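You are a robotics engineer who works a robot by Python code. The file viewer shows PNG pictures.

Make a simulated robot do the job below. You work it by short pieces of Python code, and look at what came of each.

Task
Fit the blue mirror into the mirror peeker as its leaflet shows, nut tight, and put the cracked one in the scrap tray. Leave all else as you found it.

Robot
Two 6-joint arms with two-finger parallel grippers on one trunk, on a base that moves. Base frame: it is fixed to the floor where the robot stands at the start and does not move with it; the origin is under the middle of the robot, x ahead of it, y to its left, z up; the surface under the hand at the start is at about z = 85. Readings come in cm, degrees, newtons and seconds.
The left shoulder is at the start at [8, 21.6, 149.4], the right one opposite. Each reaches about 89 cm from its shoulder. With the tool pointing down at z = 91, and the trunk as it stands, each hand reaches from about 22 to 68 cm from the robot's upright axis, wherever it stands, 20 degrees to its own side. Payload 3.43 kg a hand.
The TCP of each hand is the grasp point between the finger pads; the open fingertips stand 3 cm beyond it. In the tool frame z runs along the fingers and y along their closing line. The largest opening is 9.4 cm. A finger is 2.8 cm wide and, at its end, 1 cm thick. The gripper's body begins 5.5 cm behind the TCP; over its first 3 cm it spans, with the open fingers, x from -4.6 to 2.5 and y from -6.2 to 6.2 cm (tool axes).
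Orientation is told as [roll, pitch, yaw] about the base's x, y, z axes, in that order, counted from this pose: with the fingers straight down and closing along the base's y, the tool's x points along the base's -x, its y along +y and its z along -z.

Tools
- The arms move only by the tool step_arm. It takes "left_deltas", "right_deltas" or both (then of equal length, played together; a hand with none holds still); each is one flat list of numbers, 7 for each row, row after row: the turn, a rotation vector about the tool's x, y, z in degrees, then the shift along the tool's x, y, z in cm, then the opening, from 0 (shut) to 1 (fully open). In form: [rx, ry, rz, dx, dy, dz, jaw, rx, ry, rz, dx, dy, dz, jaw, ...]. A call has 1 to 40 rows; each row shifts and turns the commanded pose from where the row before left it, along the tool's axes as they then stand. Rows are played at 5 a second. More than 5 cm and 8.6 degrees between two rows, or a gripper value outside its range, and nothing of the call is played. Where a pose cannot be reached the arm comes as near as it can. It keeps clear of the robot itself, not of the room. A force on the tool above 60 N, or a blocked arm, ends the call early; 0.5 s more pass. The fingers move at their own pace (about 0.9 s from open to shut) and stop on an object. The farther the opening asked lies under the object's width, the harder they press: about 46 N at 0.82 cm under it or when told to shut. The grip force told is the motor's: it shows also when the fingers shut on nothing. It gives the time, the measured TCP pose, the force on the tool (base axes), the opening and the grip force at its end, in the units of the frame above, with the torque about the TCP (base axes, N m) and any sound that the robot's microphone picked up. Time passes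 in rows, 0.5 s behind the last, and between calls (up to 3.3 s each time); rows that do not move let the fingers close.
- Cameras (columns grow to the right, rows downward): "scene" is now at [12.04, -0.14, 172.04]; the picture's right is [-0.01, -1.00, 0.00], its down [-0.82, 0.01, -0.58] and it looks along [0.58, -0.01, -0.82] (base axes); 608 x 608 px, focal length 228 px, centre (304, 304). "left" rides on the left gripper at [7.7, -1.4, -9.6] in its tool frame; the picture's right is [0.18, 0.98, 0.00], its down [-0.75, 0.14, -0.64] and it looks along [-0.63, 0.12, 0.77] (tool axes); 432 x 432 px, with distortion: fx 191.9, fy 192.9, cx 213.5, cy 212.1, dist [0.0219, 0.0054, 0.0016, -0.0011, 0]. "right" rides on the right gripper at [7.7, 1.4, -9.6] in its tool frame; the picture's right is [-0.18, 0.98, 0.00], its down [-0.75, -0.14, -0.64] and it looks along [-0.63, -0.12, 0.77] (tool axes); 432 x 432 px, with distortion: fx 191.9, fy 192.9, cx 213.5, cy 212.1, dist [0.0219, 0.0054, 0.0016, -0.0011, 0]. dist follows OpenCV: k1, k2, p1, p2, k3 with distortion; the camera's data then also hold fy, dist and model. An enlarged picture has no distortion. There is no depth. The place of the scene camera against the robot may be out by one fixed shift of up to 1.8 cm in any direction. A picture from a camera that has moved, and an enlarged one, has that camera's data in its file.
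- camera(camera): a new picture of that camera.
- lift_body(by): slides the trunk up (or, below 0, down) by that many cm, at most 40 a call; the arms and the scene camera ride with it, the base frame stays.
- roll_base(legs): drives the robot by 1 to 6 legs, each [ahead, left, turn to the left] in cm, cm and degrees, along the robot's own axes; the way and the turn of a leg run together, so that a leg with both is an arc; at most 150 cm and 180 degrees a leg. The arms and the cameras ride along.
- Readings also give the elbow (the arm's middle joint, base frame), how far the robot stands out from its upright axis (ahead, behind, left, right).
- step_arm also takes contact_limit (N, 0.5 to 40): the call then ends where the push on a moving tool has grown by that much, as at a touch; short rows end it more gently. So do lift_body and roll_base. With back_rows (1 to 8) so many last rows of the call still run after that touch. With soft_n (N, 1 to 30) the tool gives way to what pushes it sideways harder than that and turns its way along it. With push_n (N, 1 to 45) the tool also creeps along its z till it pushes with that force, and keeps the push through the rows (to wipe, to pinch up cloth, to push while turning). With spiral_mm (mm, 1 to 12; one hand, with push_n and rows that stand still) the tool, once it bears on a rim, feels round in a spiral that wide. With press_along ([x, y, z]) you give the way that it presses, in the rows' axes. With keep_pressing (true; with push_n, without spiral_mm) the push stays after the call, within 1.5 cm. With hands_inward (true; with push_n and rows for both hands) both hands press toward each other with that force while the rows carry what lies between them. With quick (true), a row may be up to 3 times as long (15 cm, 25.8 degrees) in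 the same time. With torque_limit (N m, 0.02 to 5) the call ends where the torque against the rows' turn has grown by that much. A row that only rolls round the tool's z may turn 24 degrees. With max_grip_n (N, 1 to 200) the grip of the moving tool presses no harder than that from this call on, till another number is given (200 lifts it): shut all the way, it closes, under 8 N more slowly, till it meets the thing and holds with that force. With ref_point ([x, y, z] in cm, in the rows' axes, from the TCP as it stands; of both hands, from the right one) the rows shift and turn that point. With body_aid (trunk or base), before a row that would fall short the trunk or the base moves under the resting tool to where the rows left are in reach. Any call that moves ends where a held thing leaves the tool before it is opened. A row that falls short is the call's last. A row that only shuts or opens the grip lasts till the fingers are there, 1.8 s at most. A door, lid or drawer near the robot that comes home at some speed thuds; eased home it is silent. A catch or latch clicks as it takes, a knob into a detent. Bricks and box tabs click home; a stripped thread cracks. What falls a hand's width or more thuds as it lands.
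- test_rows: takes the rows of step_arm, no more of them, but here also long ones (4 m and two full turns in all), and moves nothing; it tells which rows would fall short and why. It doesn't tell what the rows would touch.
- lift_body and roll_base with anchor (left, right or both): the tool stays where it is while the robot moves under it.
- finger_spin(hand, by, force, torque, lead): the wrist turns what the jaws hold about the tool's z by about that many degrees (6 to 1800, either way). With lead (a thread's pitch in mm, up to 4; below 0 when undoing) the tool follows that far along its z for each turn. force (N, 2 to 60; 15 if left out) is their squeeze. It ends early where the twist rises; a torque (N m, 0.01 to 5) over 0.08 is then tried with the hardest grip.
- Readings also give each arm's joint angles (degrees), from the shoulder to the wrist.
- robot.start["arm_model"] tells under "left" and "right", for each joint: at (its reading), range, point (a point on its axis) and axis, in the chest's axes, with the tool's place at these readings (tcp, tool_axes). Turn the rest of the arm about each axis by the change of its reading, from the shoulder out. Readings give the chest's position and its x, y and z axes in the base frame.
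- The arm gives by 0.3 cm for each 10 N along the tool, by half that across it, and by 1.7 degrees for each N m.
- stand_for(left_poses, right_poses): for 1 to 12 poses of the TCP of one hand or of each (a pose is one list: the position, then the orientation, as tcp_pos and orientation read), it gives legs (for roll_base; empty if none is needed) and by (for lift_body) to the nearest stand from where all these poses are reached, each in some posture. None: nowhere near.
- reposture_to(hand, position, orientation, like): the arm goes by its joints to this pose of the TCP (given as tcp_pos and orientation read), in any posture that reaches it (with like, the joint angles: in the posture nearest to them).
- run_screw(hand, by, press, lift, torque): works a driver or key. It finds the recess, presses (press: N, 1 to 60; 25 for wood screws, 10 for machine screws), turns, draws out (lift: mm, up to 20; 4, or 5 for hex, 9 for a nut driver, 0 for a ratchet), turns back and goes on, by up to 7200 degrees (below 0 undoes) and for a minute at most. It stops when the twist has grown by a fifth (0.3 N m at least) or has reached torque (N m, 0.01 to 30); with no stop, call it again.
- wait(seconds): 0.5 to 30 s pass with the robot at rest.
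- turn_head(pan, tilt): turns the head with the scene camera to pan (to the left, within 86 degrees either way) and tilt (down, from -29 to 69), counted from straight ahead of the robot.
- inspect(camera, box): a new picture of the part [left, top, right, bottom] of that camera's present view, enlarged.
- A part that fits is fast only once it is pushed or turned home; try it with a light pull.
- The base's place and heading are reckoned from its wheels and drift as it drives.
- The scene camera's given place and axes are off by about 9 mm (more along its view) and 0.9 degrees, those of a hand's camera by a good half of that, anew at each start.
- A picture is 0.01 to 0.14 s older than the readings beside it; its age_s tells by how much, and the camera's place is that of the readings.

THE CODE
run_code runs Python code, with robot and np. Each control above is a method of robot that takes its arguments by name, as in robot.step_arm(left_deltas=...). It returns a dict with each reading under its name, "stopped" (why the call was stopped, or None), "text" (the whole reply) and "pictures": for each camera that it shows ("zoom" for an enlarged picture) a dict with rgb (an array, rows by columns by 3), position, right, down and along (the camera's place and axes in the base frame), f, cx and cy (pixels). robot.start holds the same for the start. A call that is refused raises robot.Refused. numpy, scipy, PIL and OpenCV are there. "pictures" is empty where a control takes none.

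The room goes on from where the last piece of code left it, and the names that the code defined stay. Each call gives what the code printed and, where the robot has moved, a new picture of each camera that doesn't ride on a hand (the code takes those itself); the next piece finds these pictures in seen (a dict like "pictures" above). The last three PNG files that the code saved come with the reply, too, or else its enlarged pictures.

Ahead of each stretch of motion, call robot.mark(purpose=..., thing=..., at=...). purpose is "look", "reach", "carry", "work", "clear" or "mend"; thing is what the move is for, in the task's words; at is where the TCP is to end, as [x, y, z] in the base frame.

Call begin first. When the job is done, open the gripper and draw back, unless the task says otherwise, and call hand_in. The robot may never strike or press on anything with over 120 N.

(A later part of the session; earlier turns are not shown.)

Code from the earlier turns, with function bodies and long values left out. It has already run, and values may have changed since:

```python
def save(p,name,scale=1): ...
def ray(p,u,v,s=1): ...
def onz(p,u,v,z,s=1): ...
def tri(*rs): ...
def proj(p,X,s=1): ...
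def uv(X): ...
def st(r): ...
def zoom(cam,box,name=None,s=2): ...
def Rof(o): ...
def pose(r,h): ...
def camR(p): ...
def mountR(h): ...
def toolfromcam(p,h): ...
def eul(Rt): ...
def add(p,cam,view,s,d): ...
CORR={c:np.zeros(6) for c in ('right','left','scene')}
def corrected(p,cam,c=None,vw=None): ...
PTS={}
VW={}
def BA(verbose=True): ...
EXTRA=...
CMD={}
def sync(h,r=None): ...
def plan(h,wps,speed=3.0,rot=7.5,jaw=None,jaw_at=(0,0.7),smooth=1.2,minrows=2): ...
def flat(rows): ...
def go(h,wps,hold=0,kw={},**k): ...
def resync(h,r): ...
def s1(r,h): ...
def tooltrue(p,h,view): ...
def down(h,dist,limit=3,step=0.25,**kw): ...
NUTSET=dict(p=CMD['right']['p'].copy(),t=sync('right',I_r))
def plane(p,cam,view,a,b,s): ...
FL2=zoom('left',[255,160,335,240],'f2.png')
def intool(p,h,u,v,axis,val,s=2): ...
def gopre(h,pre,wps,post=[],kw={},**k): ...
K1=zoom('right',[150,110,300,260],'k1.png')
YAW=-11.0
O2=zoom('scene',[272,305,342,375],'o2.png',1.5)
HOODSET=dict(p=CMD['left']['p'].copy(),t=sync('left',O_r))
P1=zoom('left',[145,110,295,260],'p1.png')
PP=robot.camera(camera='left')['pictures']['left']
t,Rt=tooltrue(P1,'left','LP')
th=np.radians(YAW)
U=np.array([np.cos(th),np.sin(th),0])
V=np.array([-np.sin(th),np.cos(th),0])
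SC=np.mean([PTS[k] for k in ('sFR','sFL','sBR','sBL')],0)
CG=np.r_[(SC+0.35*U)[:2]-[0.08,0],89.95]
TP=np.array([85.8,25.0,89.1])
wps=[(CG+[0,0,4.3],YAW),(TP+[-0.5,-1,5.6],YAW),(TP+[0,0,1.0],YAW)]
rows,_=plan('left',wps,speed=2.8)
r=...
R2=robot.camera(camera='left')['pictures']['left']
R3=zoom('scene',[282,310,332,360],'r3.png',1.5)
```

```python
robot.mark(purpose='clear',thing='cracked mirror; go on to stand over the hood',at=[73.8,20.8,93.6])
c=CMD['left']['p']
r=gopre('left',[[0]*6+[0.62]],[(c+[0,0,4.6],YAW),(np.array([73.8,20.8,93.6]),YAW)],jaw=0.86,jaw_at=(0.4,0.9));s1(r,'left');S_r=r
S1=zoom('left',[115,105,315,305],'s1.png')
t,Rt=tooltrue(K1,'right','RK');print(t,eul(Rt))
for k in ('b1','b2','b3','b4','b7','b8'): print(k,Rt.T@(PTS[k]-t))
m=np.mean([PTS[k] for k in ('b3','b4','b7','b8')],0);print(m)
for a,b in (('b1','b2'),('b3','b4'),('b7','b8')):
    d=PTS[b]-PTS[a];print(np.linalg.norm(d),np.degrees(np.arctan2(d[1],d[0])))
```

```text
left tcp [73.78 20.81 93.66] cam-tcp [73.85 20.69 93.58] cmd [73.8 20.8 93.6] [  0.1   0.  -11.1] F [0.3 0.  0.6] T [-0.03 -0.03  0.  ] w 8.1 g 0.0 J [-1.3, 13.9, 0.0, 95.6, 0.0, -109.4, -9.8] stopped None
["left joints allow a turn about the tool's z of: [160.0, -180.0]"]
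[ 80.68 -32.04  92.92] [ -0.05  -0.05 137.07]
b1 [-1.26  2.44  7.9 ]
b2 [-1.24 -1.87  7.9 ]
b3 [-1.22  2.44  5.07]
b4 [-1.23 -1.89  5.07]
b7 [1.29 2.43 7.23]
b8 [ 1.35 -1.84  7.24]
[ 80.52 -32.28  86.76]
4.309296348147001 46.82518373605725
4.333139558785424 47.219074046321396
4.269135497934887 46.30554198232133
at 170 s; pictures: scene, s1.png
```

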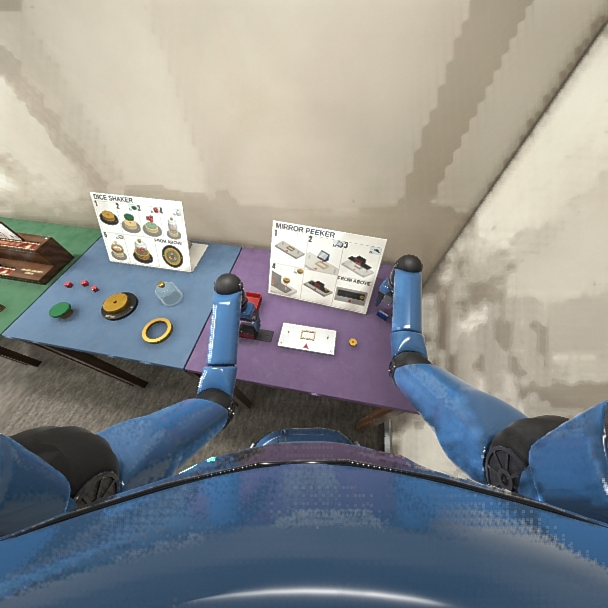

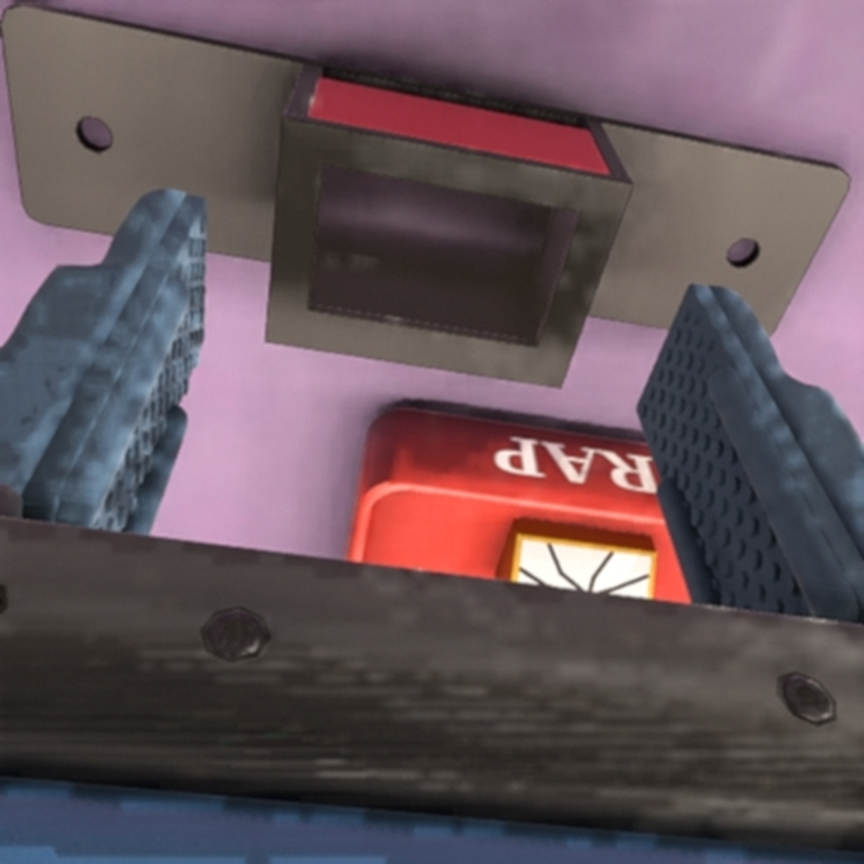

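```python
CMD['right']['p']=t.copy()
BG=t+Rt@[-0.35,0.29,3.98];print(BG)
robot.mark(purpose='reach',thing='blue mirror',at=BG.tolist())
r=go('right',[(BG+[0,0,2.3],137),(BG,137)],speed=1.5,kw=dict(contact_limit=6));s1(r,'right')
U0=zoom('right',[140,130,290,280],'u0.png')
if not r['stopped']:
    r=robot.step_arm(right_deltas=[0]*7,max_grip_n=20);CMD['right']['j']=0.;s1(r,'right');U_r=r
    U1=zoom('right',[140,130,290,280],'u1.png')
```

```text
[ 80.22 -32.01  88.94]
right tcp [ 80.26 -32.22  89.02] cam-tcp [ 80.12 -32.17  88.84] cmd [ 80.22 -32.01  88.94] [  0.2  -0.1 137.3] F [-0.3 -0.1  0.5] T [-0.02  0.01  0.06] w 5.86 g 0.0 J [12.2, 25.8, 0.0, 69.5, 0.0, -95.4, -149.4] stopped None
["right joints allow a turn about the tool's z of: [320.0, -20.0]"]
right tcp [ 80.17 -32.14  89.06] cam-tcp [ 80.13 -32.15  88.86] cmd [ 80.22 -32.01  88.94] [  0.3  -0.1 137.3] F [ 0.3 -0.5  1.8] T [-0.02 -0.01 -0.02] w 4.32 g 18.1 J [12.1, 25.9, 0.0, 69.3, -0.1, -95.4, -149.3] stopped None
["right joints allow a turn about the tool's z of: [320.0, -20.0]"]
at 174 s; pictures: scene, u0.png, u1.png
```

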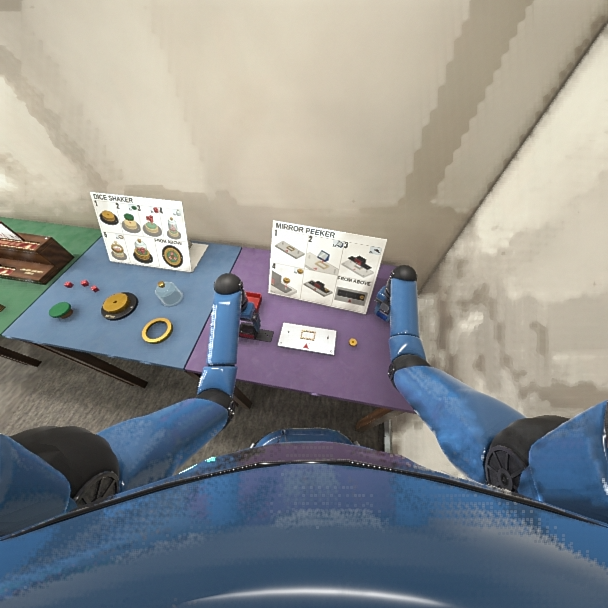

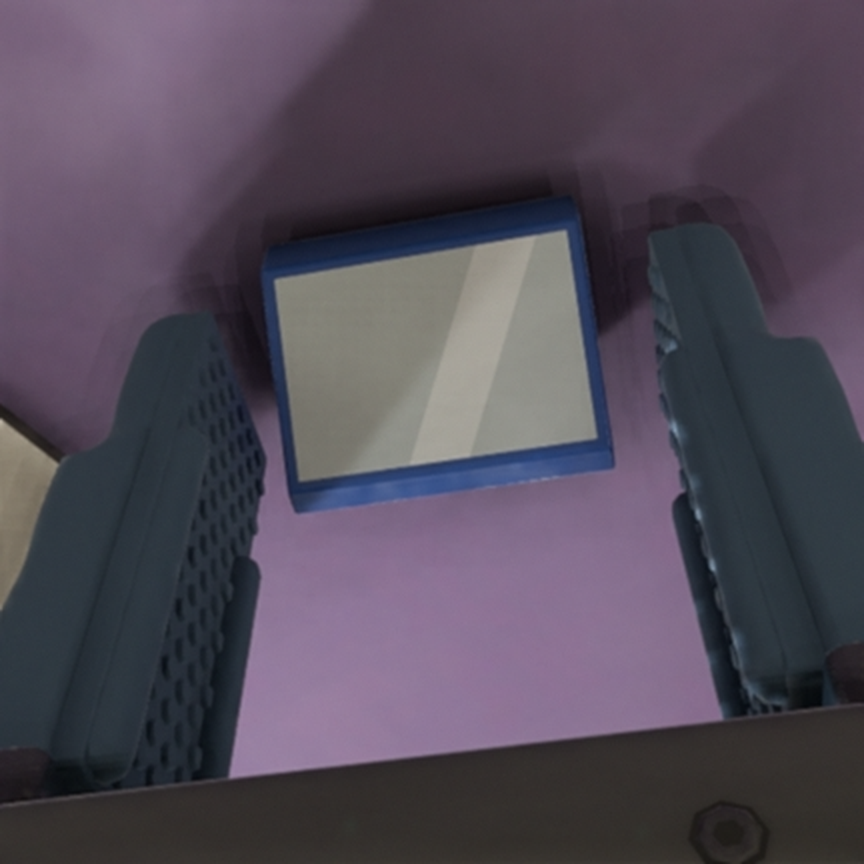

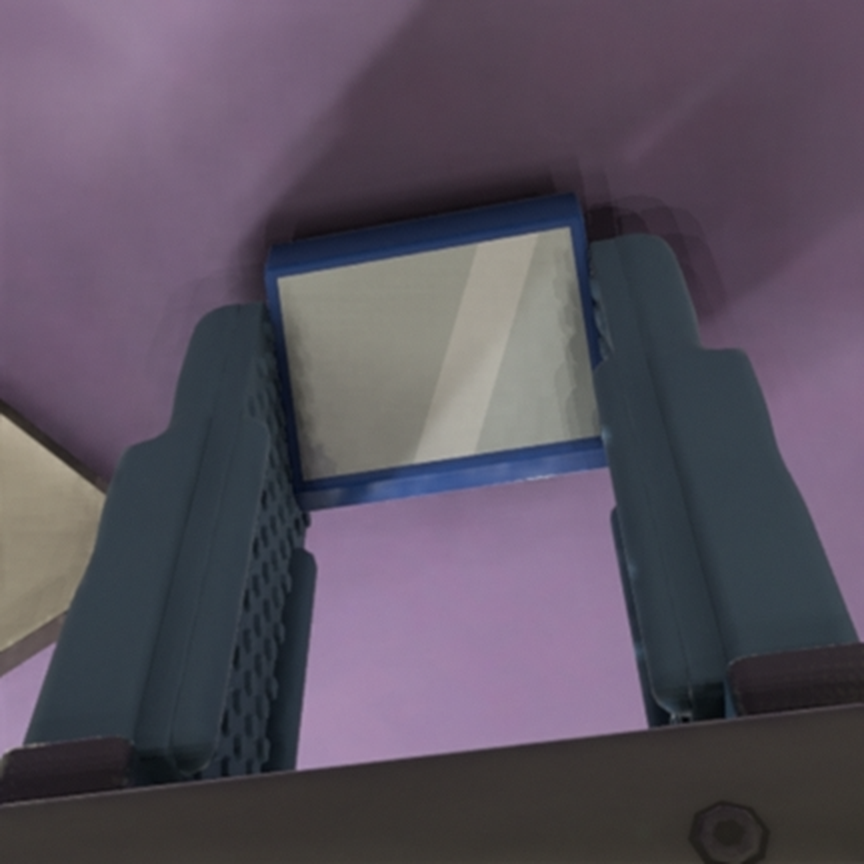

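```python
SG=np.r_[(SC+0.38*U)[:2],90.05]
robot.mark(purpose='carry',thing='blue mirror into its seat in the peeker',at=SG.tolist())
c=CMD['right']['p']
wps=[(c+[-0.3,0,3.2],137),(78.5*U-14*V+[0,0,94.2],100),(np.r_[SG[:2]+[-0.1,-1.0],94.2],YAW+6),(np.r_[SG[:2],92.0],YAW)]
rows,_=plan('right',wps,speed=2.8,rot=7.6);print(len(rows),robot.test_rows(right_deltas=flat(rows))['text'],np.abs(np.array(rows)).max(0))
r=go('right',wps,speed=2.8,rot=7.6);s1(r,'right');V_r=r
V1=zoom('right',[140,130,290,280],'v1.png')
VP=robot.camera(camera='right')['pictures']['right']; save(VP,'r.png',2)
V2=zoom('right',[160,110,270,220],'v2.png')
```

```text
23 every row is in reach [0.   0.   7.42 1.83 1.82 1.93 0.  ]
right tcp [71.97 -2.06 91.95] cam-tcp [71.98 -2.04 92.03] cmd [72.16 -1.95 92.  ] [ -0.3   0.2 -10.7] F [-0.1 -0.7 -0.7] T [-0.01 -0.02 -0.02] w 4.32 g 17.3 J [-24.9, 17.4, 0.0, 87.8, 0.0, -105.4, 35.7] stopped None
["right joints allow a turn about the tool's z of: [130.0, -200.0]"]
at 179 s; pictures: scene, v1.png, r.png, v2.png
```

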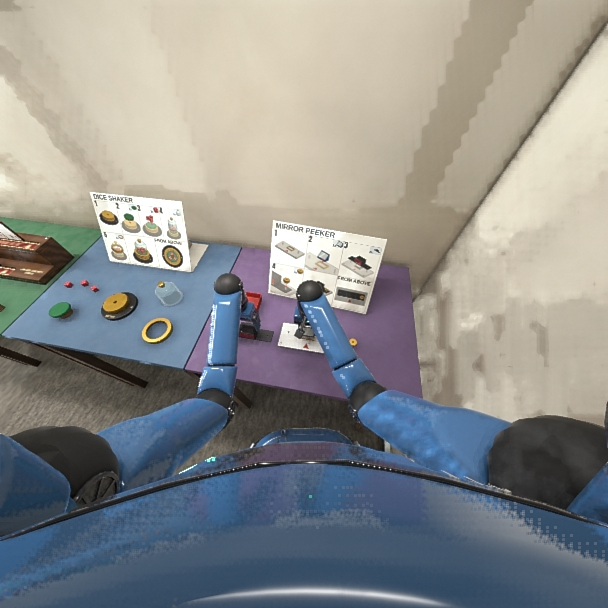

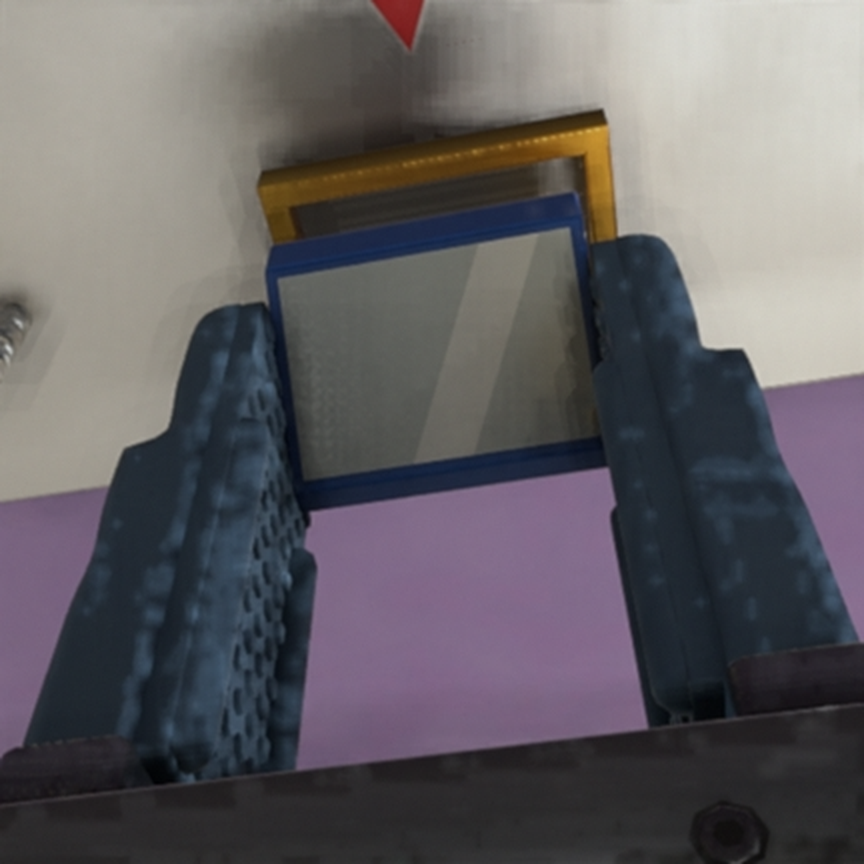

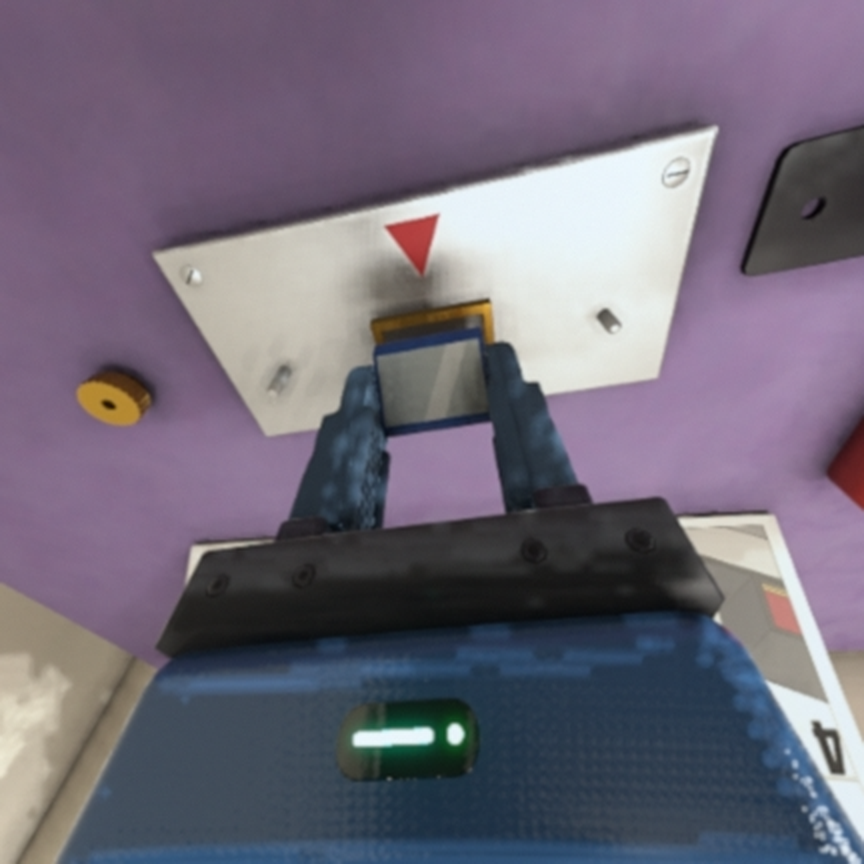

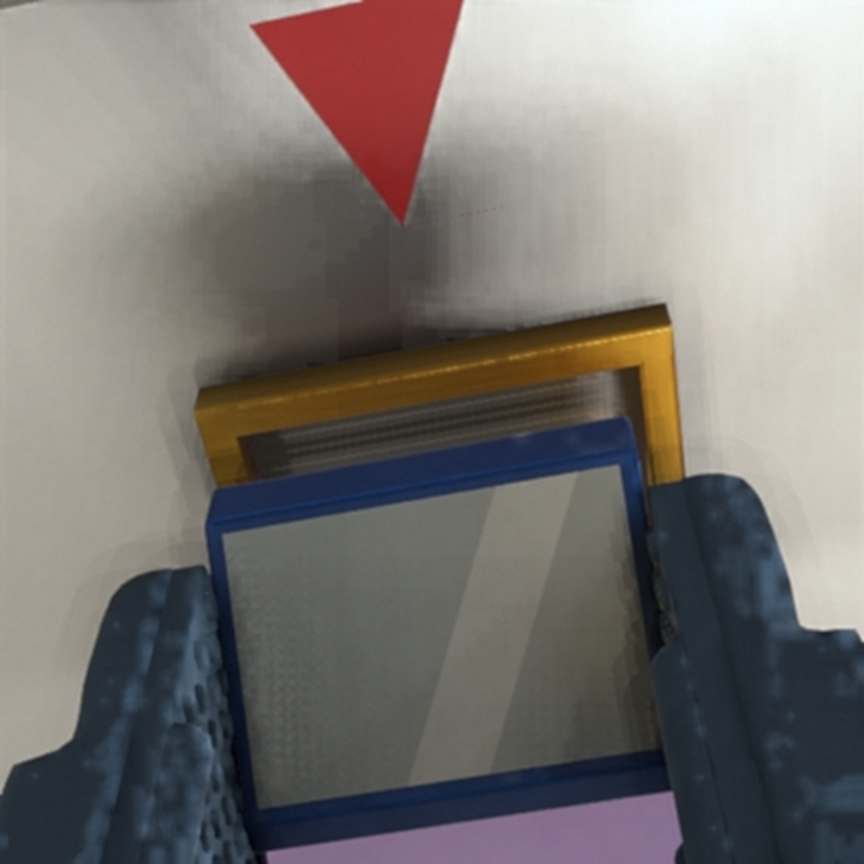

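```python
add(V2,'right','RV',2,{'tip':(402,226),'triR':(249,24),'sFR':(194,409),'sFL':(671,325),'iFR':(237,436),'iFL':(640,365)})
add(VP,'right','RV',2,{'pFR':(152,254),'pFL':(718,127),'pBR':(267,436),'pBL':(659,378),'scR':(191,275),'scL':(676,172),'pin':(616,328)})
add(R3,'scene','SB',1.5,{'sFL':(334,507),'sFR':(588,547),'sBR':(614,399),'sBL':(364,359),'iFL':(355,494),'iFR':(572,529),'iBR':(592,411),'iBL':(379,378),'tip':(449,600),'pin':(118,380),'nut':(841,481)})
add(U0,'right','RU',2,{'b3':(614,468),'b4':(296,513),'b7':(577,215),'b8':(261,268),'b9':(573,197),'b10':(268,247)})
add(K1,'right','RK',2,{'b9':(513,219),'b10':(263,262)})
EXTRA.append(lambda P:[(P[k][2]-P['sFL'][2])/.02 for k in ('iFR','iBR','iBL','iFL')]+list((P['b9']-P['b7'])[:2]/.02)+list((P['b10']-P['b8'])[:2]/.02)+[(P[k][2]-P['b1'][2])/.02 for k in ('b9','b10')])
BA(False);print(CORR)
t,Rt=tooltrue(V2,'right','RV');print(t,eul(Rt))
for k in ('iFR','iFL','iBR','iBL'): print(k,Rt.T@(PTS[k]-t),PTS[k])
tu,Ru=tooltrue(U0,'right','RU');print(tu)
for k in ('b9','b10','b1','b2','b7','b8'): print(k,Ru.T@(PTS[k]-tu))
zb=np.mean([(Ru.T@(PTS[k]-tu))[2] for k in ('b9','b10')])
for z in (zb,zb+0.15): print('bottom front corners in hand',intool(V2,'right',217,489,2,z),intool(V2,'right',629,417,2,z))
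print('lip',intool(V2,'right',205,526,2,zb-0.64),intool(V2,'right',635,446,2,zb-0.64))
```

```text
{'right': array([-0.1 , -0.57, -0.97, -0.12, -0.66,  0.46]), 'left': array([-0.45,  0.45,  0.03, -0.03,  0.48,  0.2 ]), 'scene': array([ 0.2 ,  1.06, -0.82, -0.81, -0.22,  0.26])}
[71.99 -2.05 91.99] [ -0.28   0.21 -10.76]
iFR [ 1.53 -2.09  5.51] [70.07 -3.84 86.5 ]
iFL [1.5  2.44 5.49] [70.95  0.61 86.5 ]
iBR [-1.18 -2.1   5.5 ] [72.73 -4.35 86.5 ]
iBL [-1.2   2.41  5.48] [73.59  0.07 86.5 ]
[ 80.16 -32.07  88.88]
b9 [1.67 2.12 3.88]
b10 [ 1.75 -2.17  3.89]
b1 [-0.91  2.11  3.89]
b2 [-0.87 -2.21  3.9 ]
b7 [1.68 2.11 3.27]
b8 [ 1.75 -2.18  3.27]
bottom front corners in hand [ 1.75 -2.08  3.89] [1.71 2.18 3.89]
bottom front corners in hand [ 1.67 -2.12  4.04] [1.64 2.19 4.04]
lip [ 1.69 -2.16  3.25] [1.72 2.17 3.25]
at 179 s; pictures: none, as the robot has not moved
```

```python
d=Rt@np.array([-0.255,0.135,0]);d[2]=-1.35
r=go('right',[(CMD['right']['p']+d,YAW)],speed=0.7,kw=dict(contact_limit=3));s1(r,'right');W_r=r
W2=zoom('right',[160,110,270,220],'w2.png')
WP=robot.camera(camera='right')['pictures']['right']; save(WP,'r.png',2)
```

```text
right tcp [72.33 -2.04 90.82] cam-tcp [72.26 -2.03 90.69] cmd [72.44 -1.86 90.65] [ -0.3   0.2 -10.7] F [ 0.  -0.3 -0.2] T [ 0.   -0.04 -0.02] w 4.32 g 17.6 J [-24.8, 17.7, 0.0, 85.0, 0.0, -103.0, 35.5] stopped None
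["right joints allow a turn about the tool's z of: [130.0, -200.0]"]
at 180 s; pictures: scene, w2.png, r.png
```

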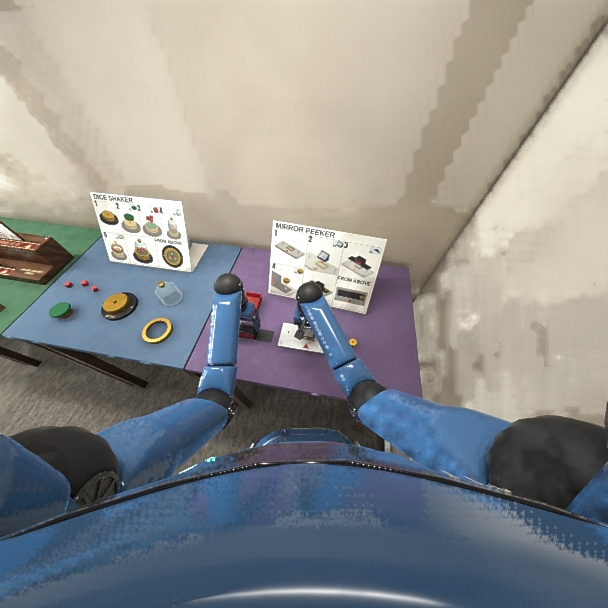

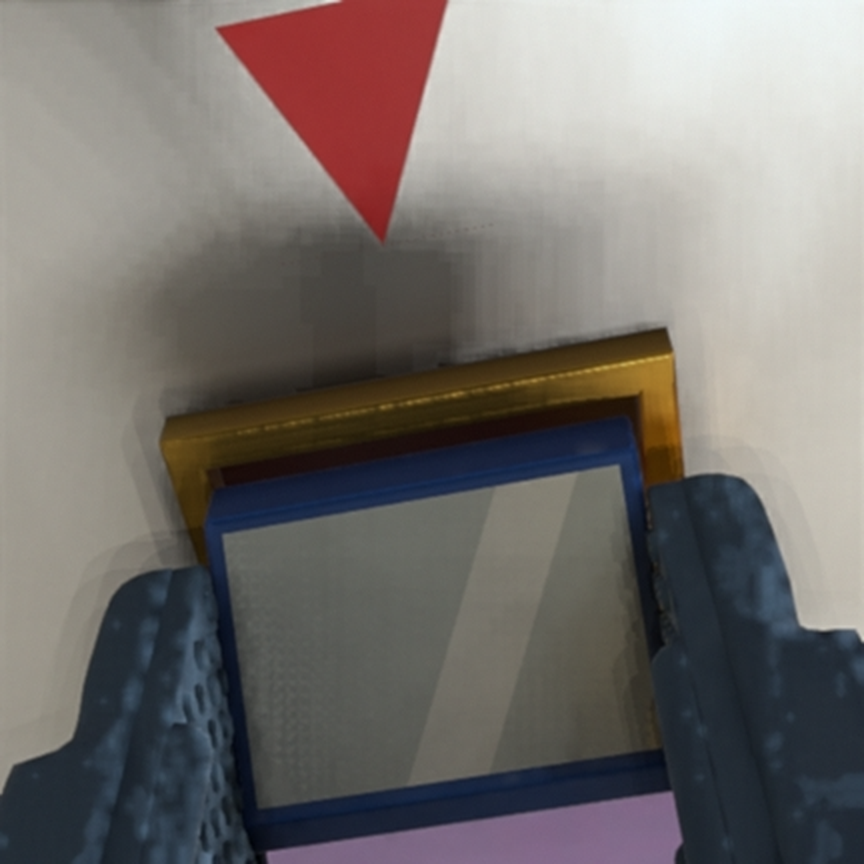

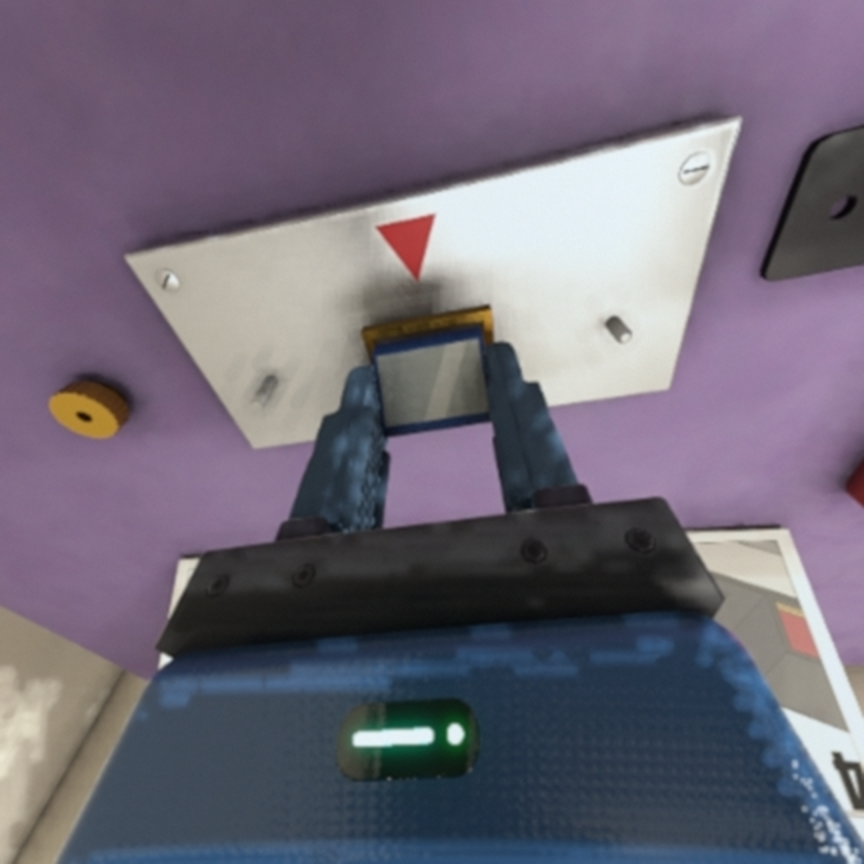

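```python
add(W2,'right','RW',2,{'tip':(383,245),'triR':(215,28),'sFR':(160,442),'sFL':(674,351),'iFR':(206,469),'iFL':(641,392)})
add(WP,'right','RW',2,{'pFR':(124,257),'pFL':(742,118),'pBR':(253,448),'pBL':(670,388),'scR':(169,280),'scL':(694,168),'pin':(626,336)})
BA(False)
t,Rt=tooltrue(W2,'right','RW');print(t,eul(Rt))
for k in ('iFR','iFL','iBR','iBL'): print(k,Rt.T@(PTS[k]-t))
print(intool(W2,'right',217,489,2,zb),intool(W2,'right',629,417,2,zb))
```

```text
[72.29 -2.   90.7 ] [ -0.25   0.24 -10.77]
iFR [ 1.83 -2.21  4.21]
iFL [1.8  2.33 4.2 ]
iBR [-0.89 -2.21  4.2 ]
iBL [-0.9   2.3   4.18]
[ 1.74 -2.08  3.89] [1.71 2.18 3.89]
at 180 s; pictures: none, as the robot has not moved
```

```python
r=down('right',1.3,4,0.13);s1(r,'right');X_r=r
X2=zoom('right',[160,110,270,220],'x2.png')
```

```text
right tcp [72.23 -2.03 90.69] cam-tcp [72.17 -1.98 90.52] cmd [72.44 -1.86 90.58] [ -0.3   0.3 -10.7] F [-0.7  0.2 -0.4] T [ 0.01  0.04 -0.03] w 4.32 g 17.7 J [-24.8, 17.7, 0.0, 84.9, 0.0, -102.9, 35.6] stopped stopped in row 3 (right hand): the force on the tool changed by as much as was asked; the commanded pose now lies on the row's line, as far along as the tool got
["right joints allow a turn about the tool's z of: [130.0, -200.0]", "stopped in row 3 (right hand): the force on the tool changed by as much as was asked; the commanded pose now lies on the row's line, as far along as the tool got"]
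at 181 s; pictures: scene, x2.png
```

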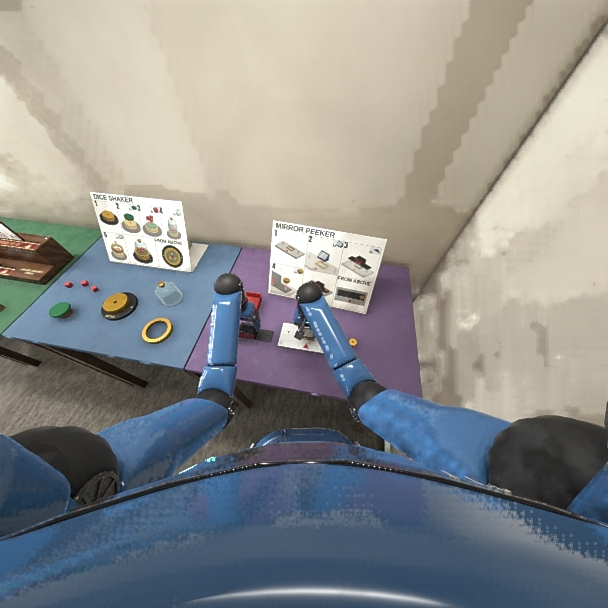

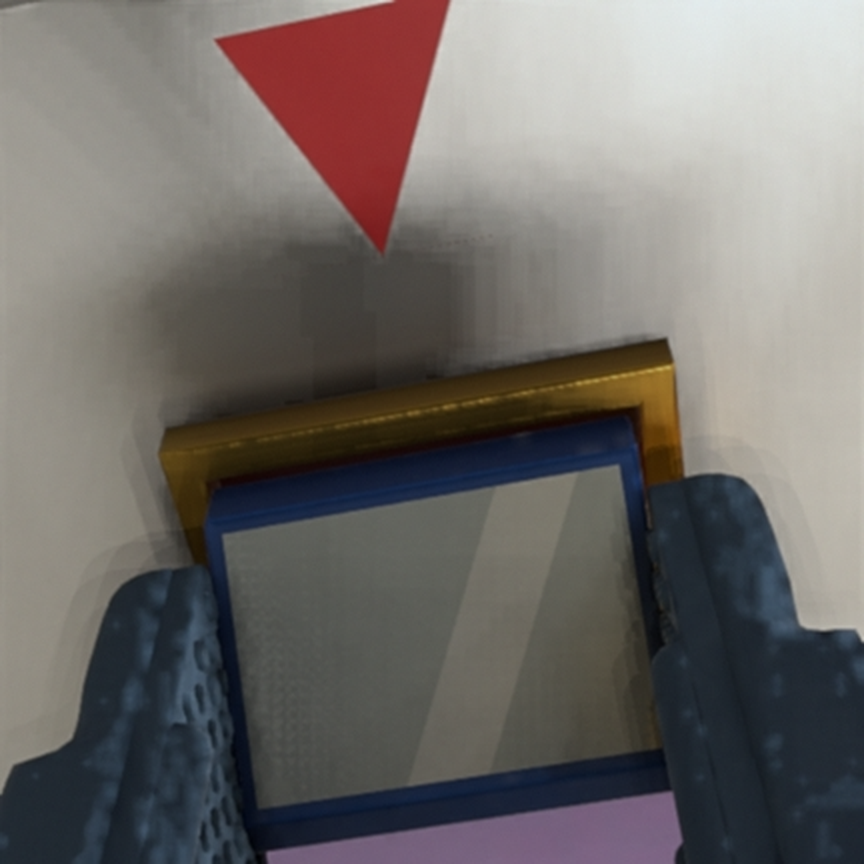

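```python
X3=zoom('right',[176,155,206,185],'x3.png')
X4=zoom('right',[225,147,255,177],'x4.png')
X5=zoom('scene',[292,320,322,350],'x5.png',1.5)
```

```text
at 181 s; pictures: x3.png, x4.png, x5.png
```

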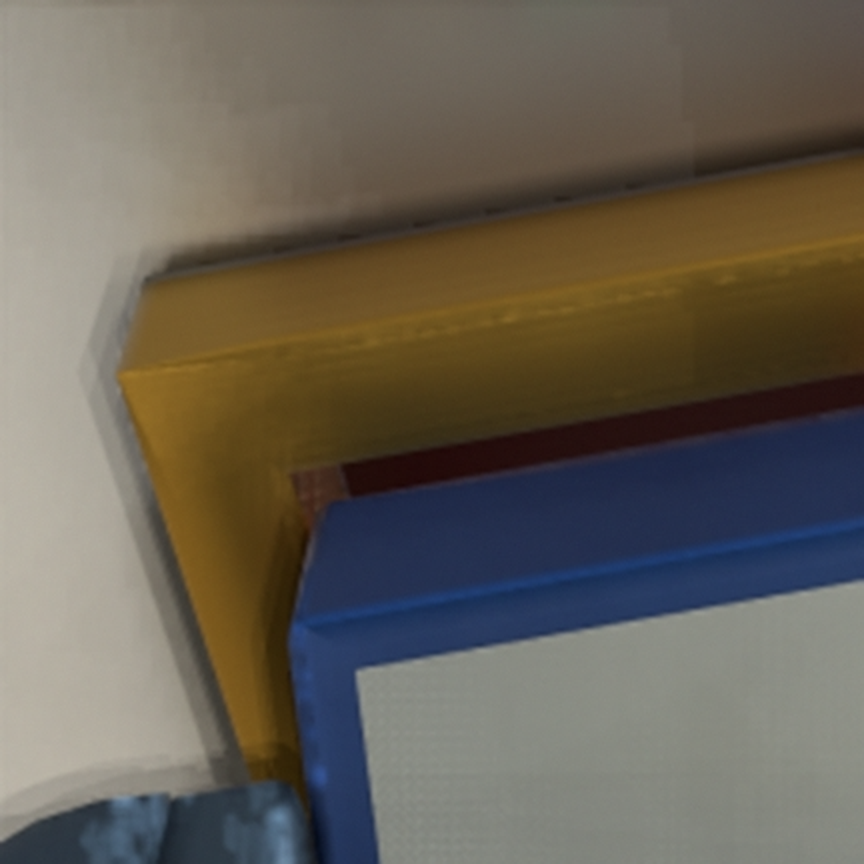

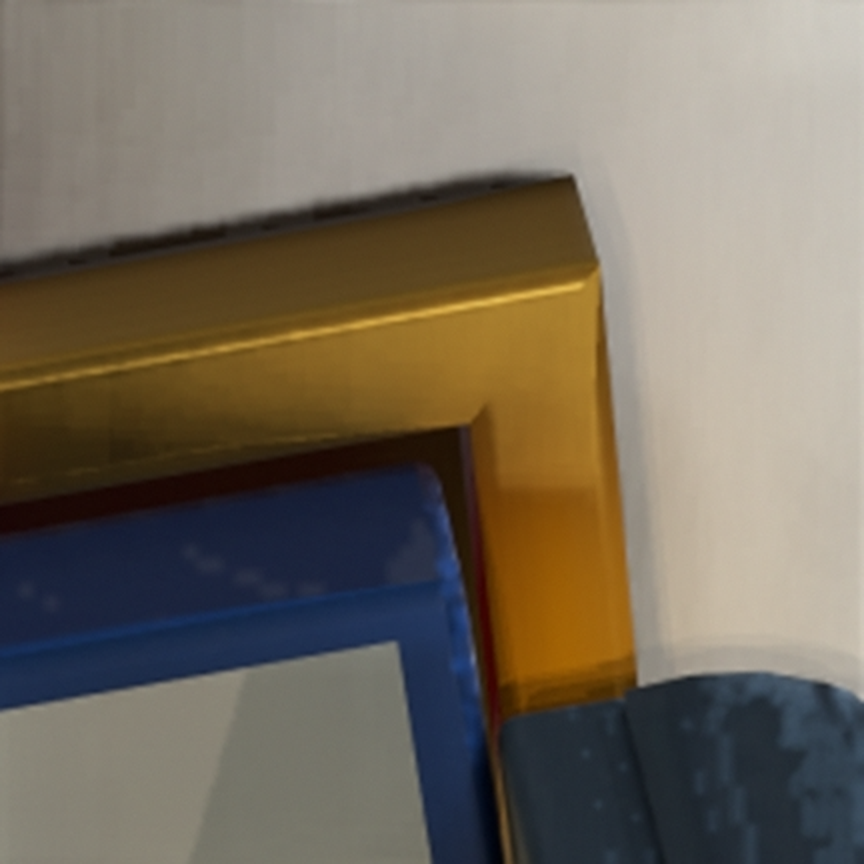

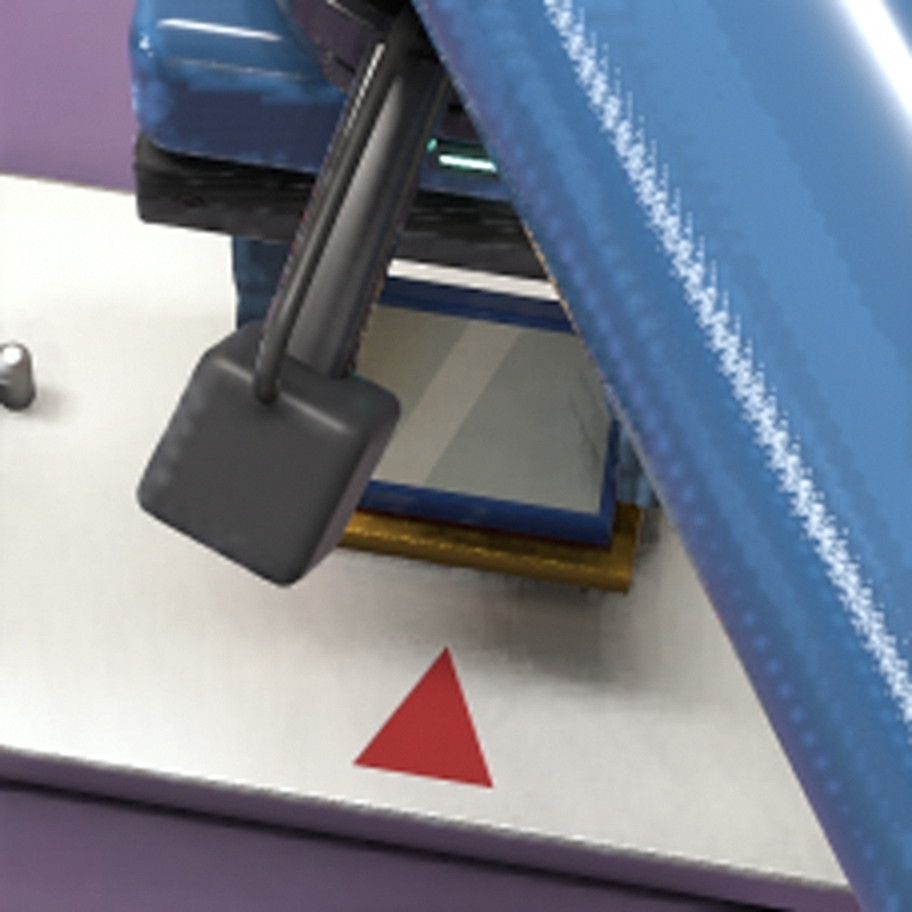

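```python
c=CMD['right'];rows=[[0,0,0,0.06,0,0,0]]+[[0,0,0,0,0,0.1,0]]*10
r=robot.step_arm(right_deltas=flat(rows),contact_limit=4);c['p']=c['p']+c['R']@[0.06,0,0];c['p'][2]=sync('right',r)[0][2];s1(r,'right');Y_r=r
Y2=zoom('right',[160,110,270,220],'y2.png')
```

```text
right tcp [72.27 -1.92 90.11] cam-tcp [72.25 -1.95 90.13] cmd [72.38 -1.85 90.12] [ -0.2   0.2 -10.7] F [0.2 1.  1.1] T [ 0.04 -0.01  0.02] w 4.32 g 17.3 J [-24.9, 17.6, 0.0, 84.2, 0.0, -102.0, 35.7] stopped stopped in row 9 (right hand): the force on the tool changed by as much as was asked; the commanded pose now lies on the row's line, as far along as the tool got
["right joints allow a turn about the tool's z of: [130.0, -200.0]", "stopped in row 9 (right hand): the force on the tool changed by as much as was asked; the commanded pose now lies on the row's line, as far along as the tool got"]
at 183 s; pictures: scene, y2.png
```

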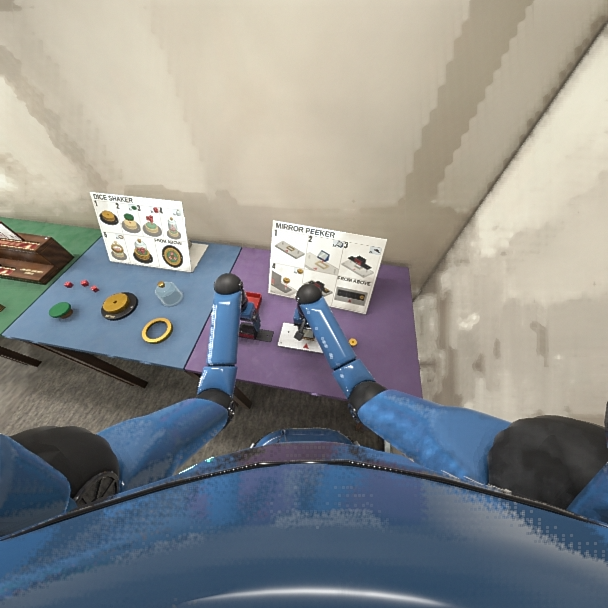

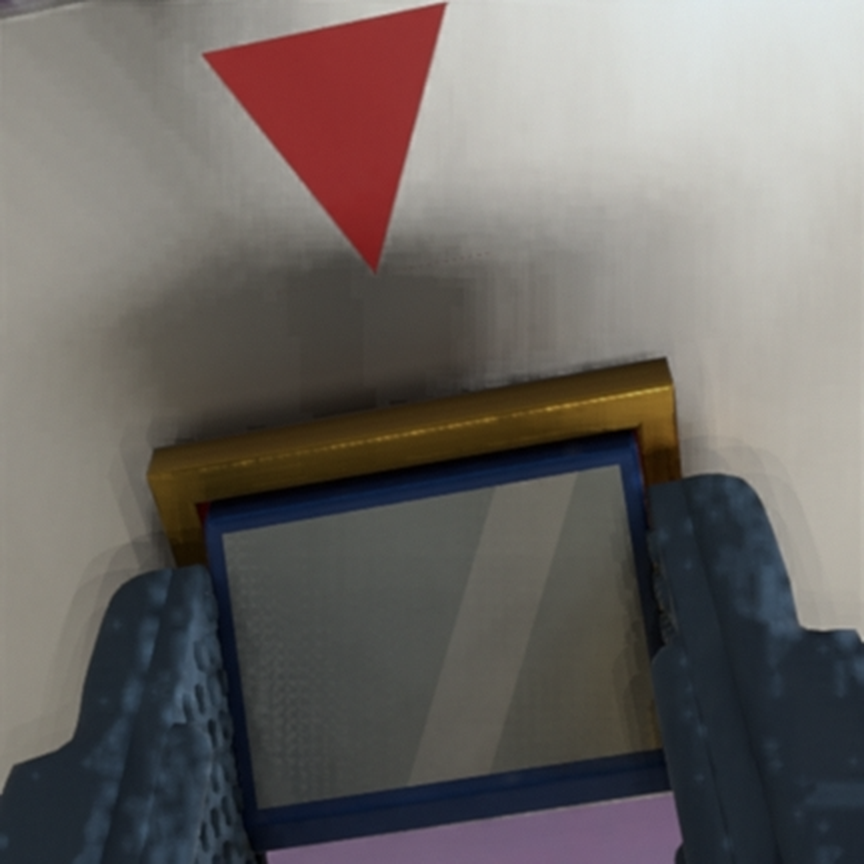

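```python
NH=np.r_[NUTSET['t'][0][:2],91.6];print(NUTSET)
robot.mark(purpose='clear',thing='blue mirror; go on to stand over the nut',at=NH.tolist())
resync('right',Y_r);c=CMD['right']['p']
r=gopre('right',[[0]*6+[0.62]],[(c+[0,0,3.9],YAW),(np.r_[NH[:2]+[0.6,3],93.6],YAW),(NH,YAW)],jaw=0.42,jaw_at=(0.35,0.8),speed=2.6);s1(r,'right');Z_r=r
ZA=zoom('right',[160,115,290,245],'za.png')
ZB=zoom('scene',[282,310,332,360],'zb.png',1.5)
ZC=zoom('right',[312,100,432,220],'zc.png')
```

```text
{'p': array([ 68.5 , -18.5 ,  88.11]), 't': (array([ 68.56, -18.45,  88.11]), array([[ 0.94, -0.34,  0.  ],
       [-0.34, -0.94, -0.01],
       [ 0.01,  0.  , -1.  ]]))}
right tcp [ 68.49 -18.71  91.65] cam-tcp [ 68.43 -18.72  91.57] cmd [ 68.56 -18.45  91.6 ] [  0.2   0.  -10.7] F [-0.5 -0.4 -0.2] T [ 0.   -0.01 -0.02] w 3.91 g 0.1 J [-3.9, 5.3, 0.0, 103.3, 0.3, -108.5, 14.7] stopped None
["right joints allow a turn about the tool's z of: [150.0, -180.0]"]
at 186 s; pictures: scene, za.png, zb.png, zc.png
```

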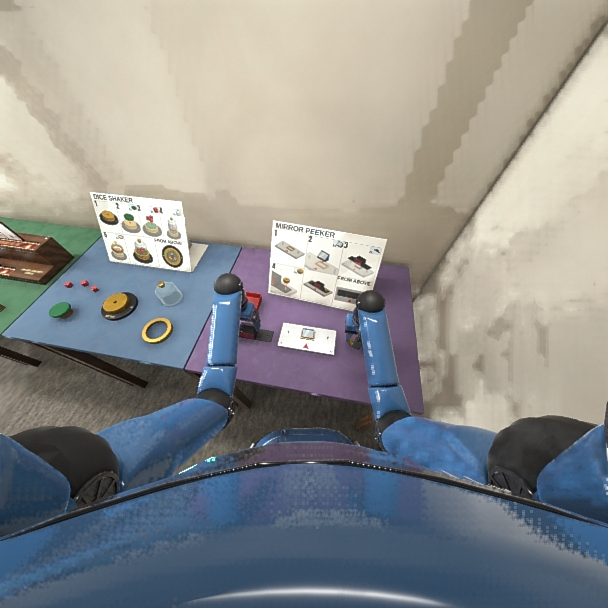

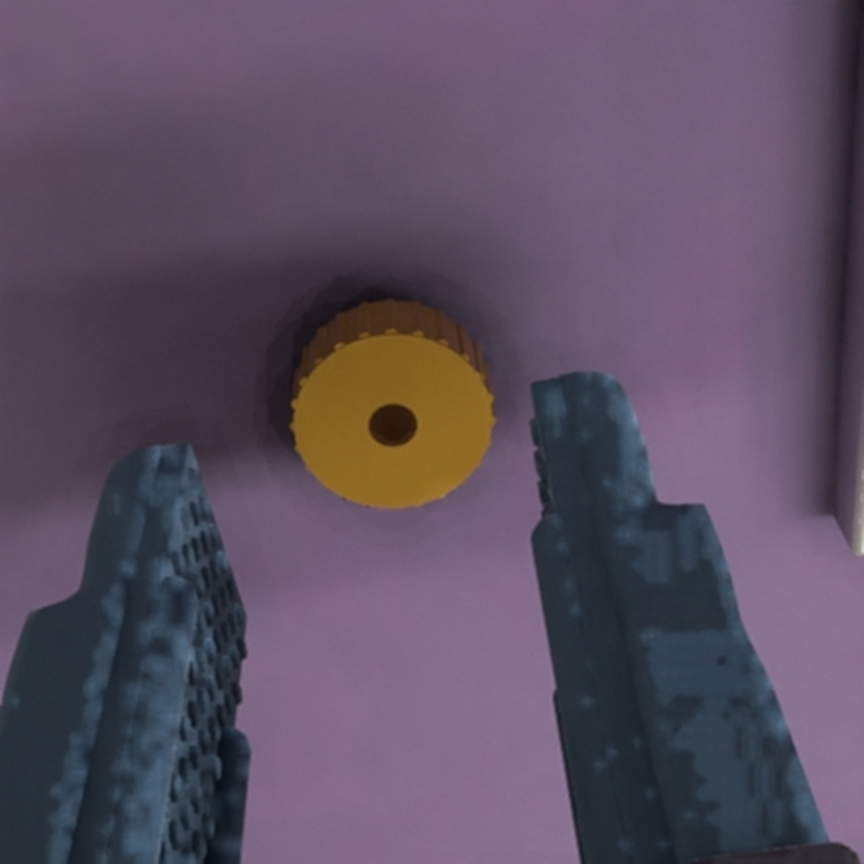

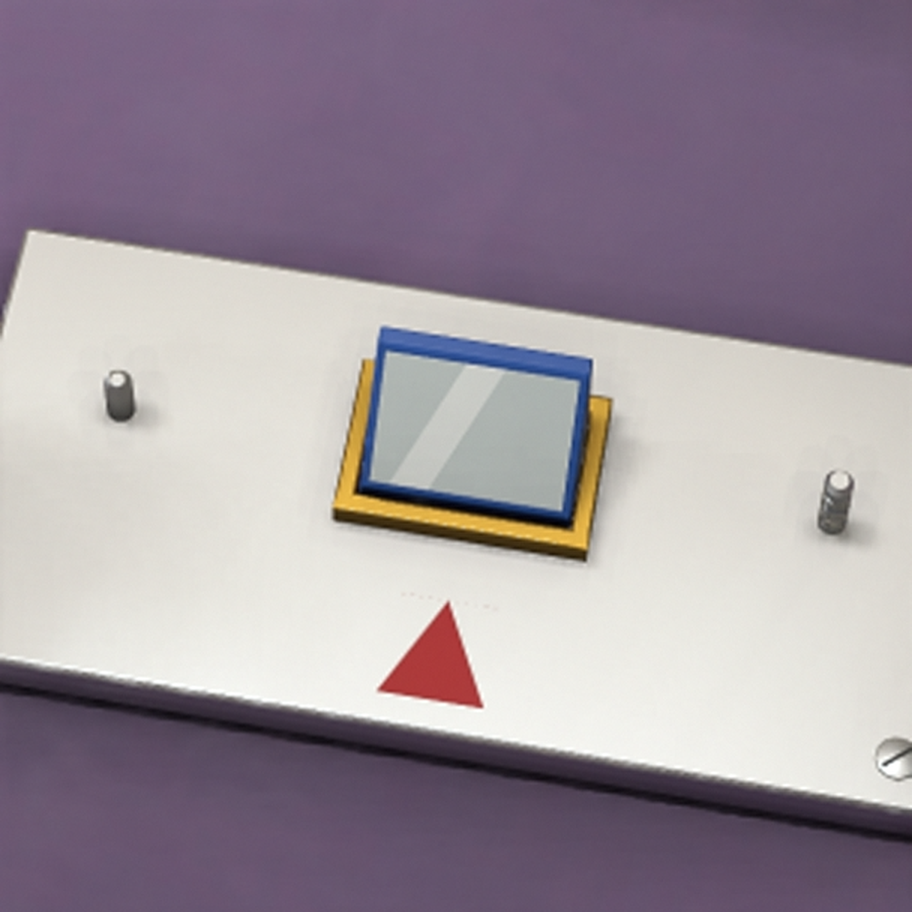

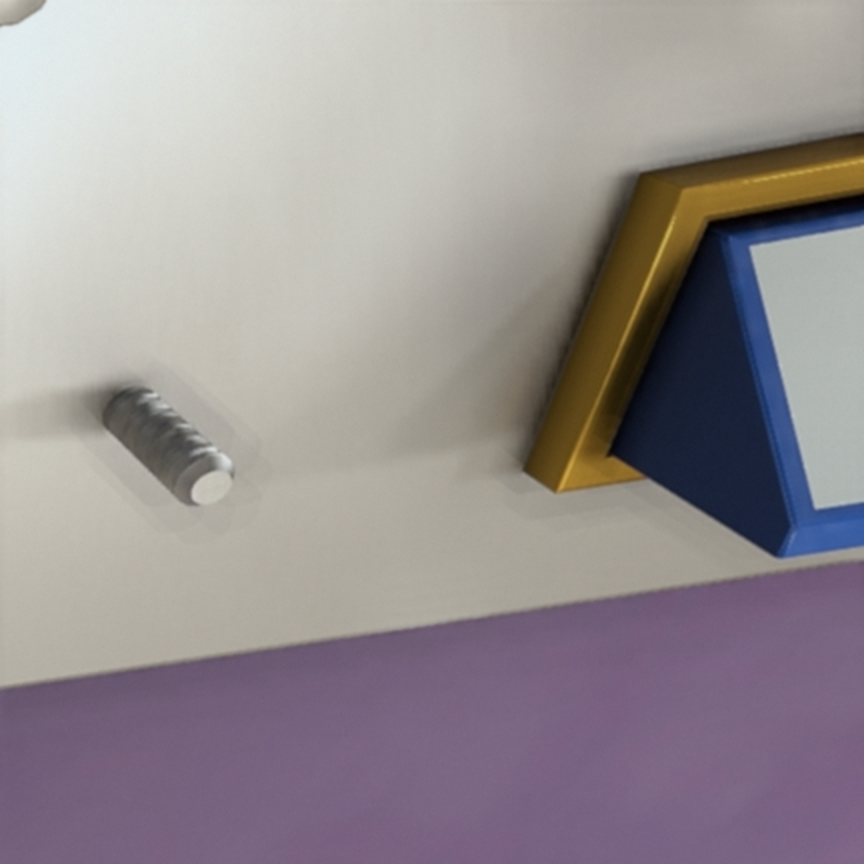

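```python
q=corrected(ZB,'scene',vw=VW['SB']);print('old top corners would show at',proj(q,PTS['cTL'],1.5),proj(q,PTS['cTR'],1.5),'new at (381,326),(592,358)')
print(HOODSET)
robot.mark(purpose='reach',thing='hood',at=HOODSET['p'].tolist())
r=go('left',[(HOODSET['p']+[0,0,0.03],YAW)],speed=1.6,kw=dict(contact_limit=8));s1(r,'left')
if not r['stopped']:
    r=robot.step_arm(left_deltas=[0]*7,max_grip_n=20);CMD['left']['j']=0.;s1(r,'left');AA_r=r
    AA=zoom('left',[115,105,315,305],'aa.png')
```

```text
old top corners would show at [378.98 327.34] [592.32 360.19] new at (381,326),(592,358)
{'p': array([73.8 , 20.8 , 88.98]), 't': (array([73.88, 20.65, 88.98]), array([[-0.98,  0.19,  0.  ],
       [ 0.19,  0.98,  0.  ],
       [-0.  ,  0.  , -1.  ]]))}
left tcp [73.81 20.72 89.16] cam-tcp [73.88 20.7  88.97] cmd [73.8  20.8  89.01] [  0.1   0.  -11.1] F [-0.1  0.   0.2] T [-0.04 -0.01  0.  ] w 8.1 g 0.1 J [-1.3, 12.9, 0.0, 88.7, 0.0, -101.5, -9.9] stopped None
["left joints allow a turn about the tool's z of: [160.0, -180.0]"]
left tcp [73.88 20.71 89.03] cam-tcp [73.86 20.81 89.05] cmd [73.8  20.8  89.01] [  0.1   0.  -11.1] F [-0.2 -0.7  0.4] T [0.05 0.01 0.  ] w 6.83 g 12.7 J [-1.3, 13.0, 0.0, 88.5, 0.0, -101.5, -9.9] stopped None
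["left joints allow a turn about the tool's z of: [160.0, -180.0]"]
at 190 s; pictures: scene, aa.png
```

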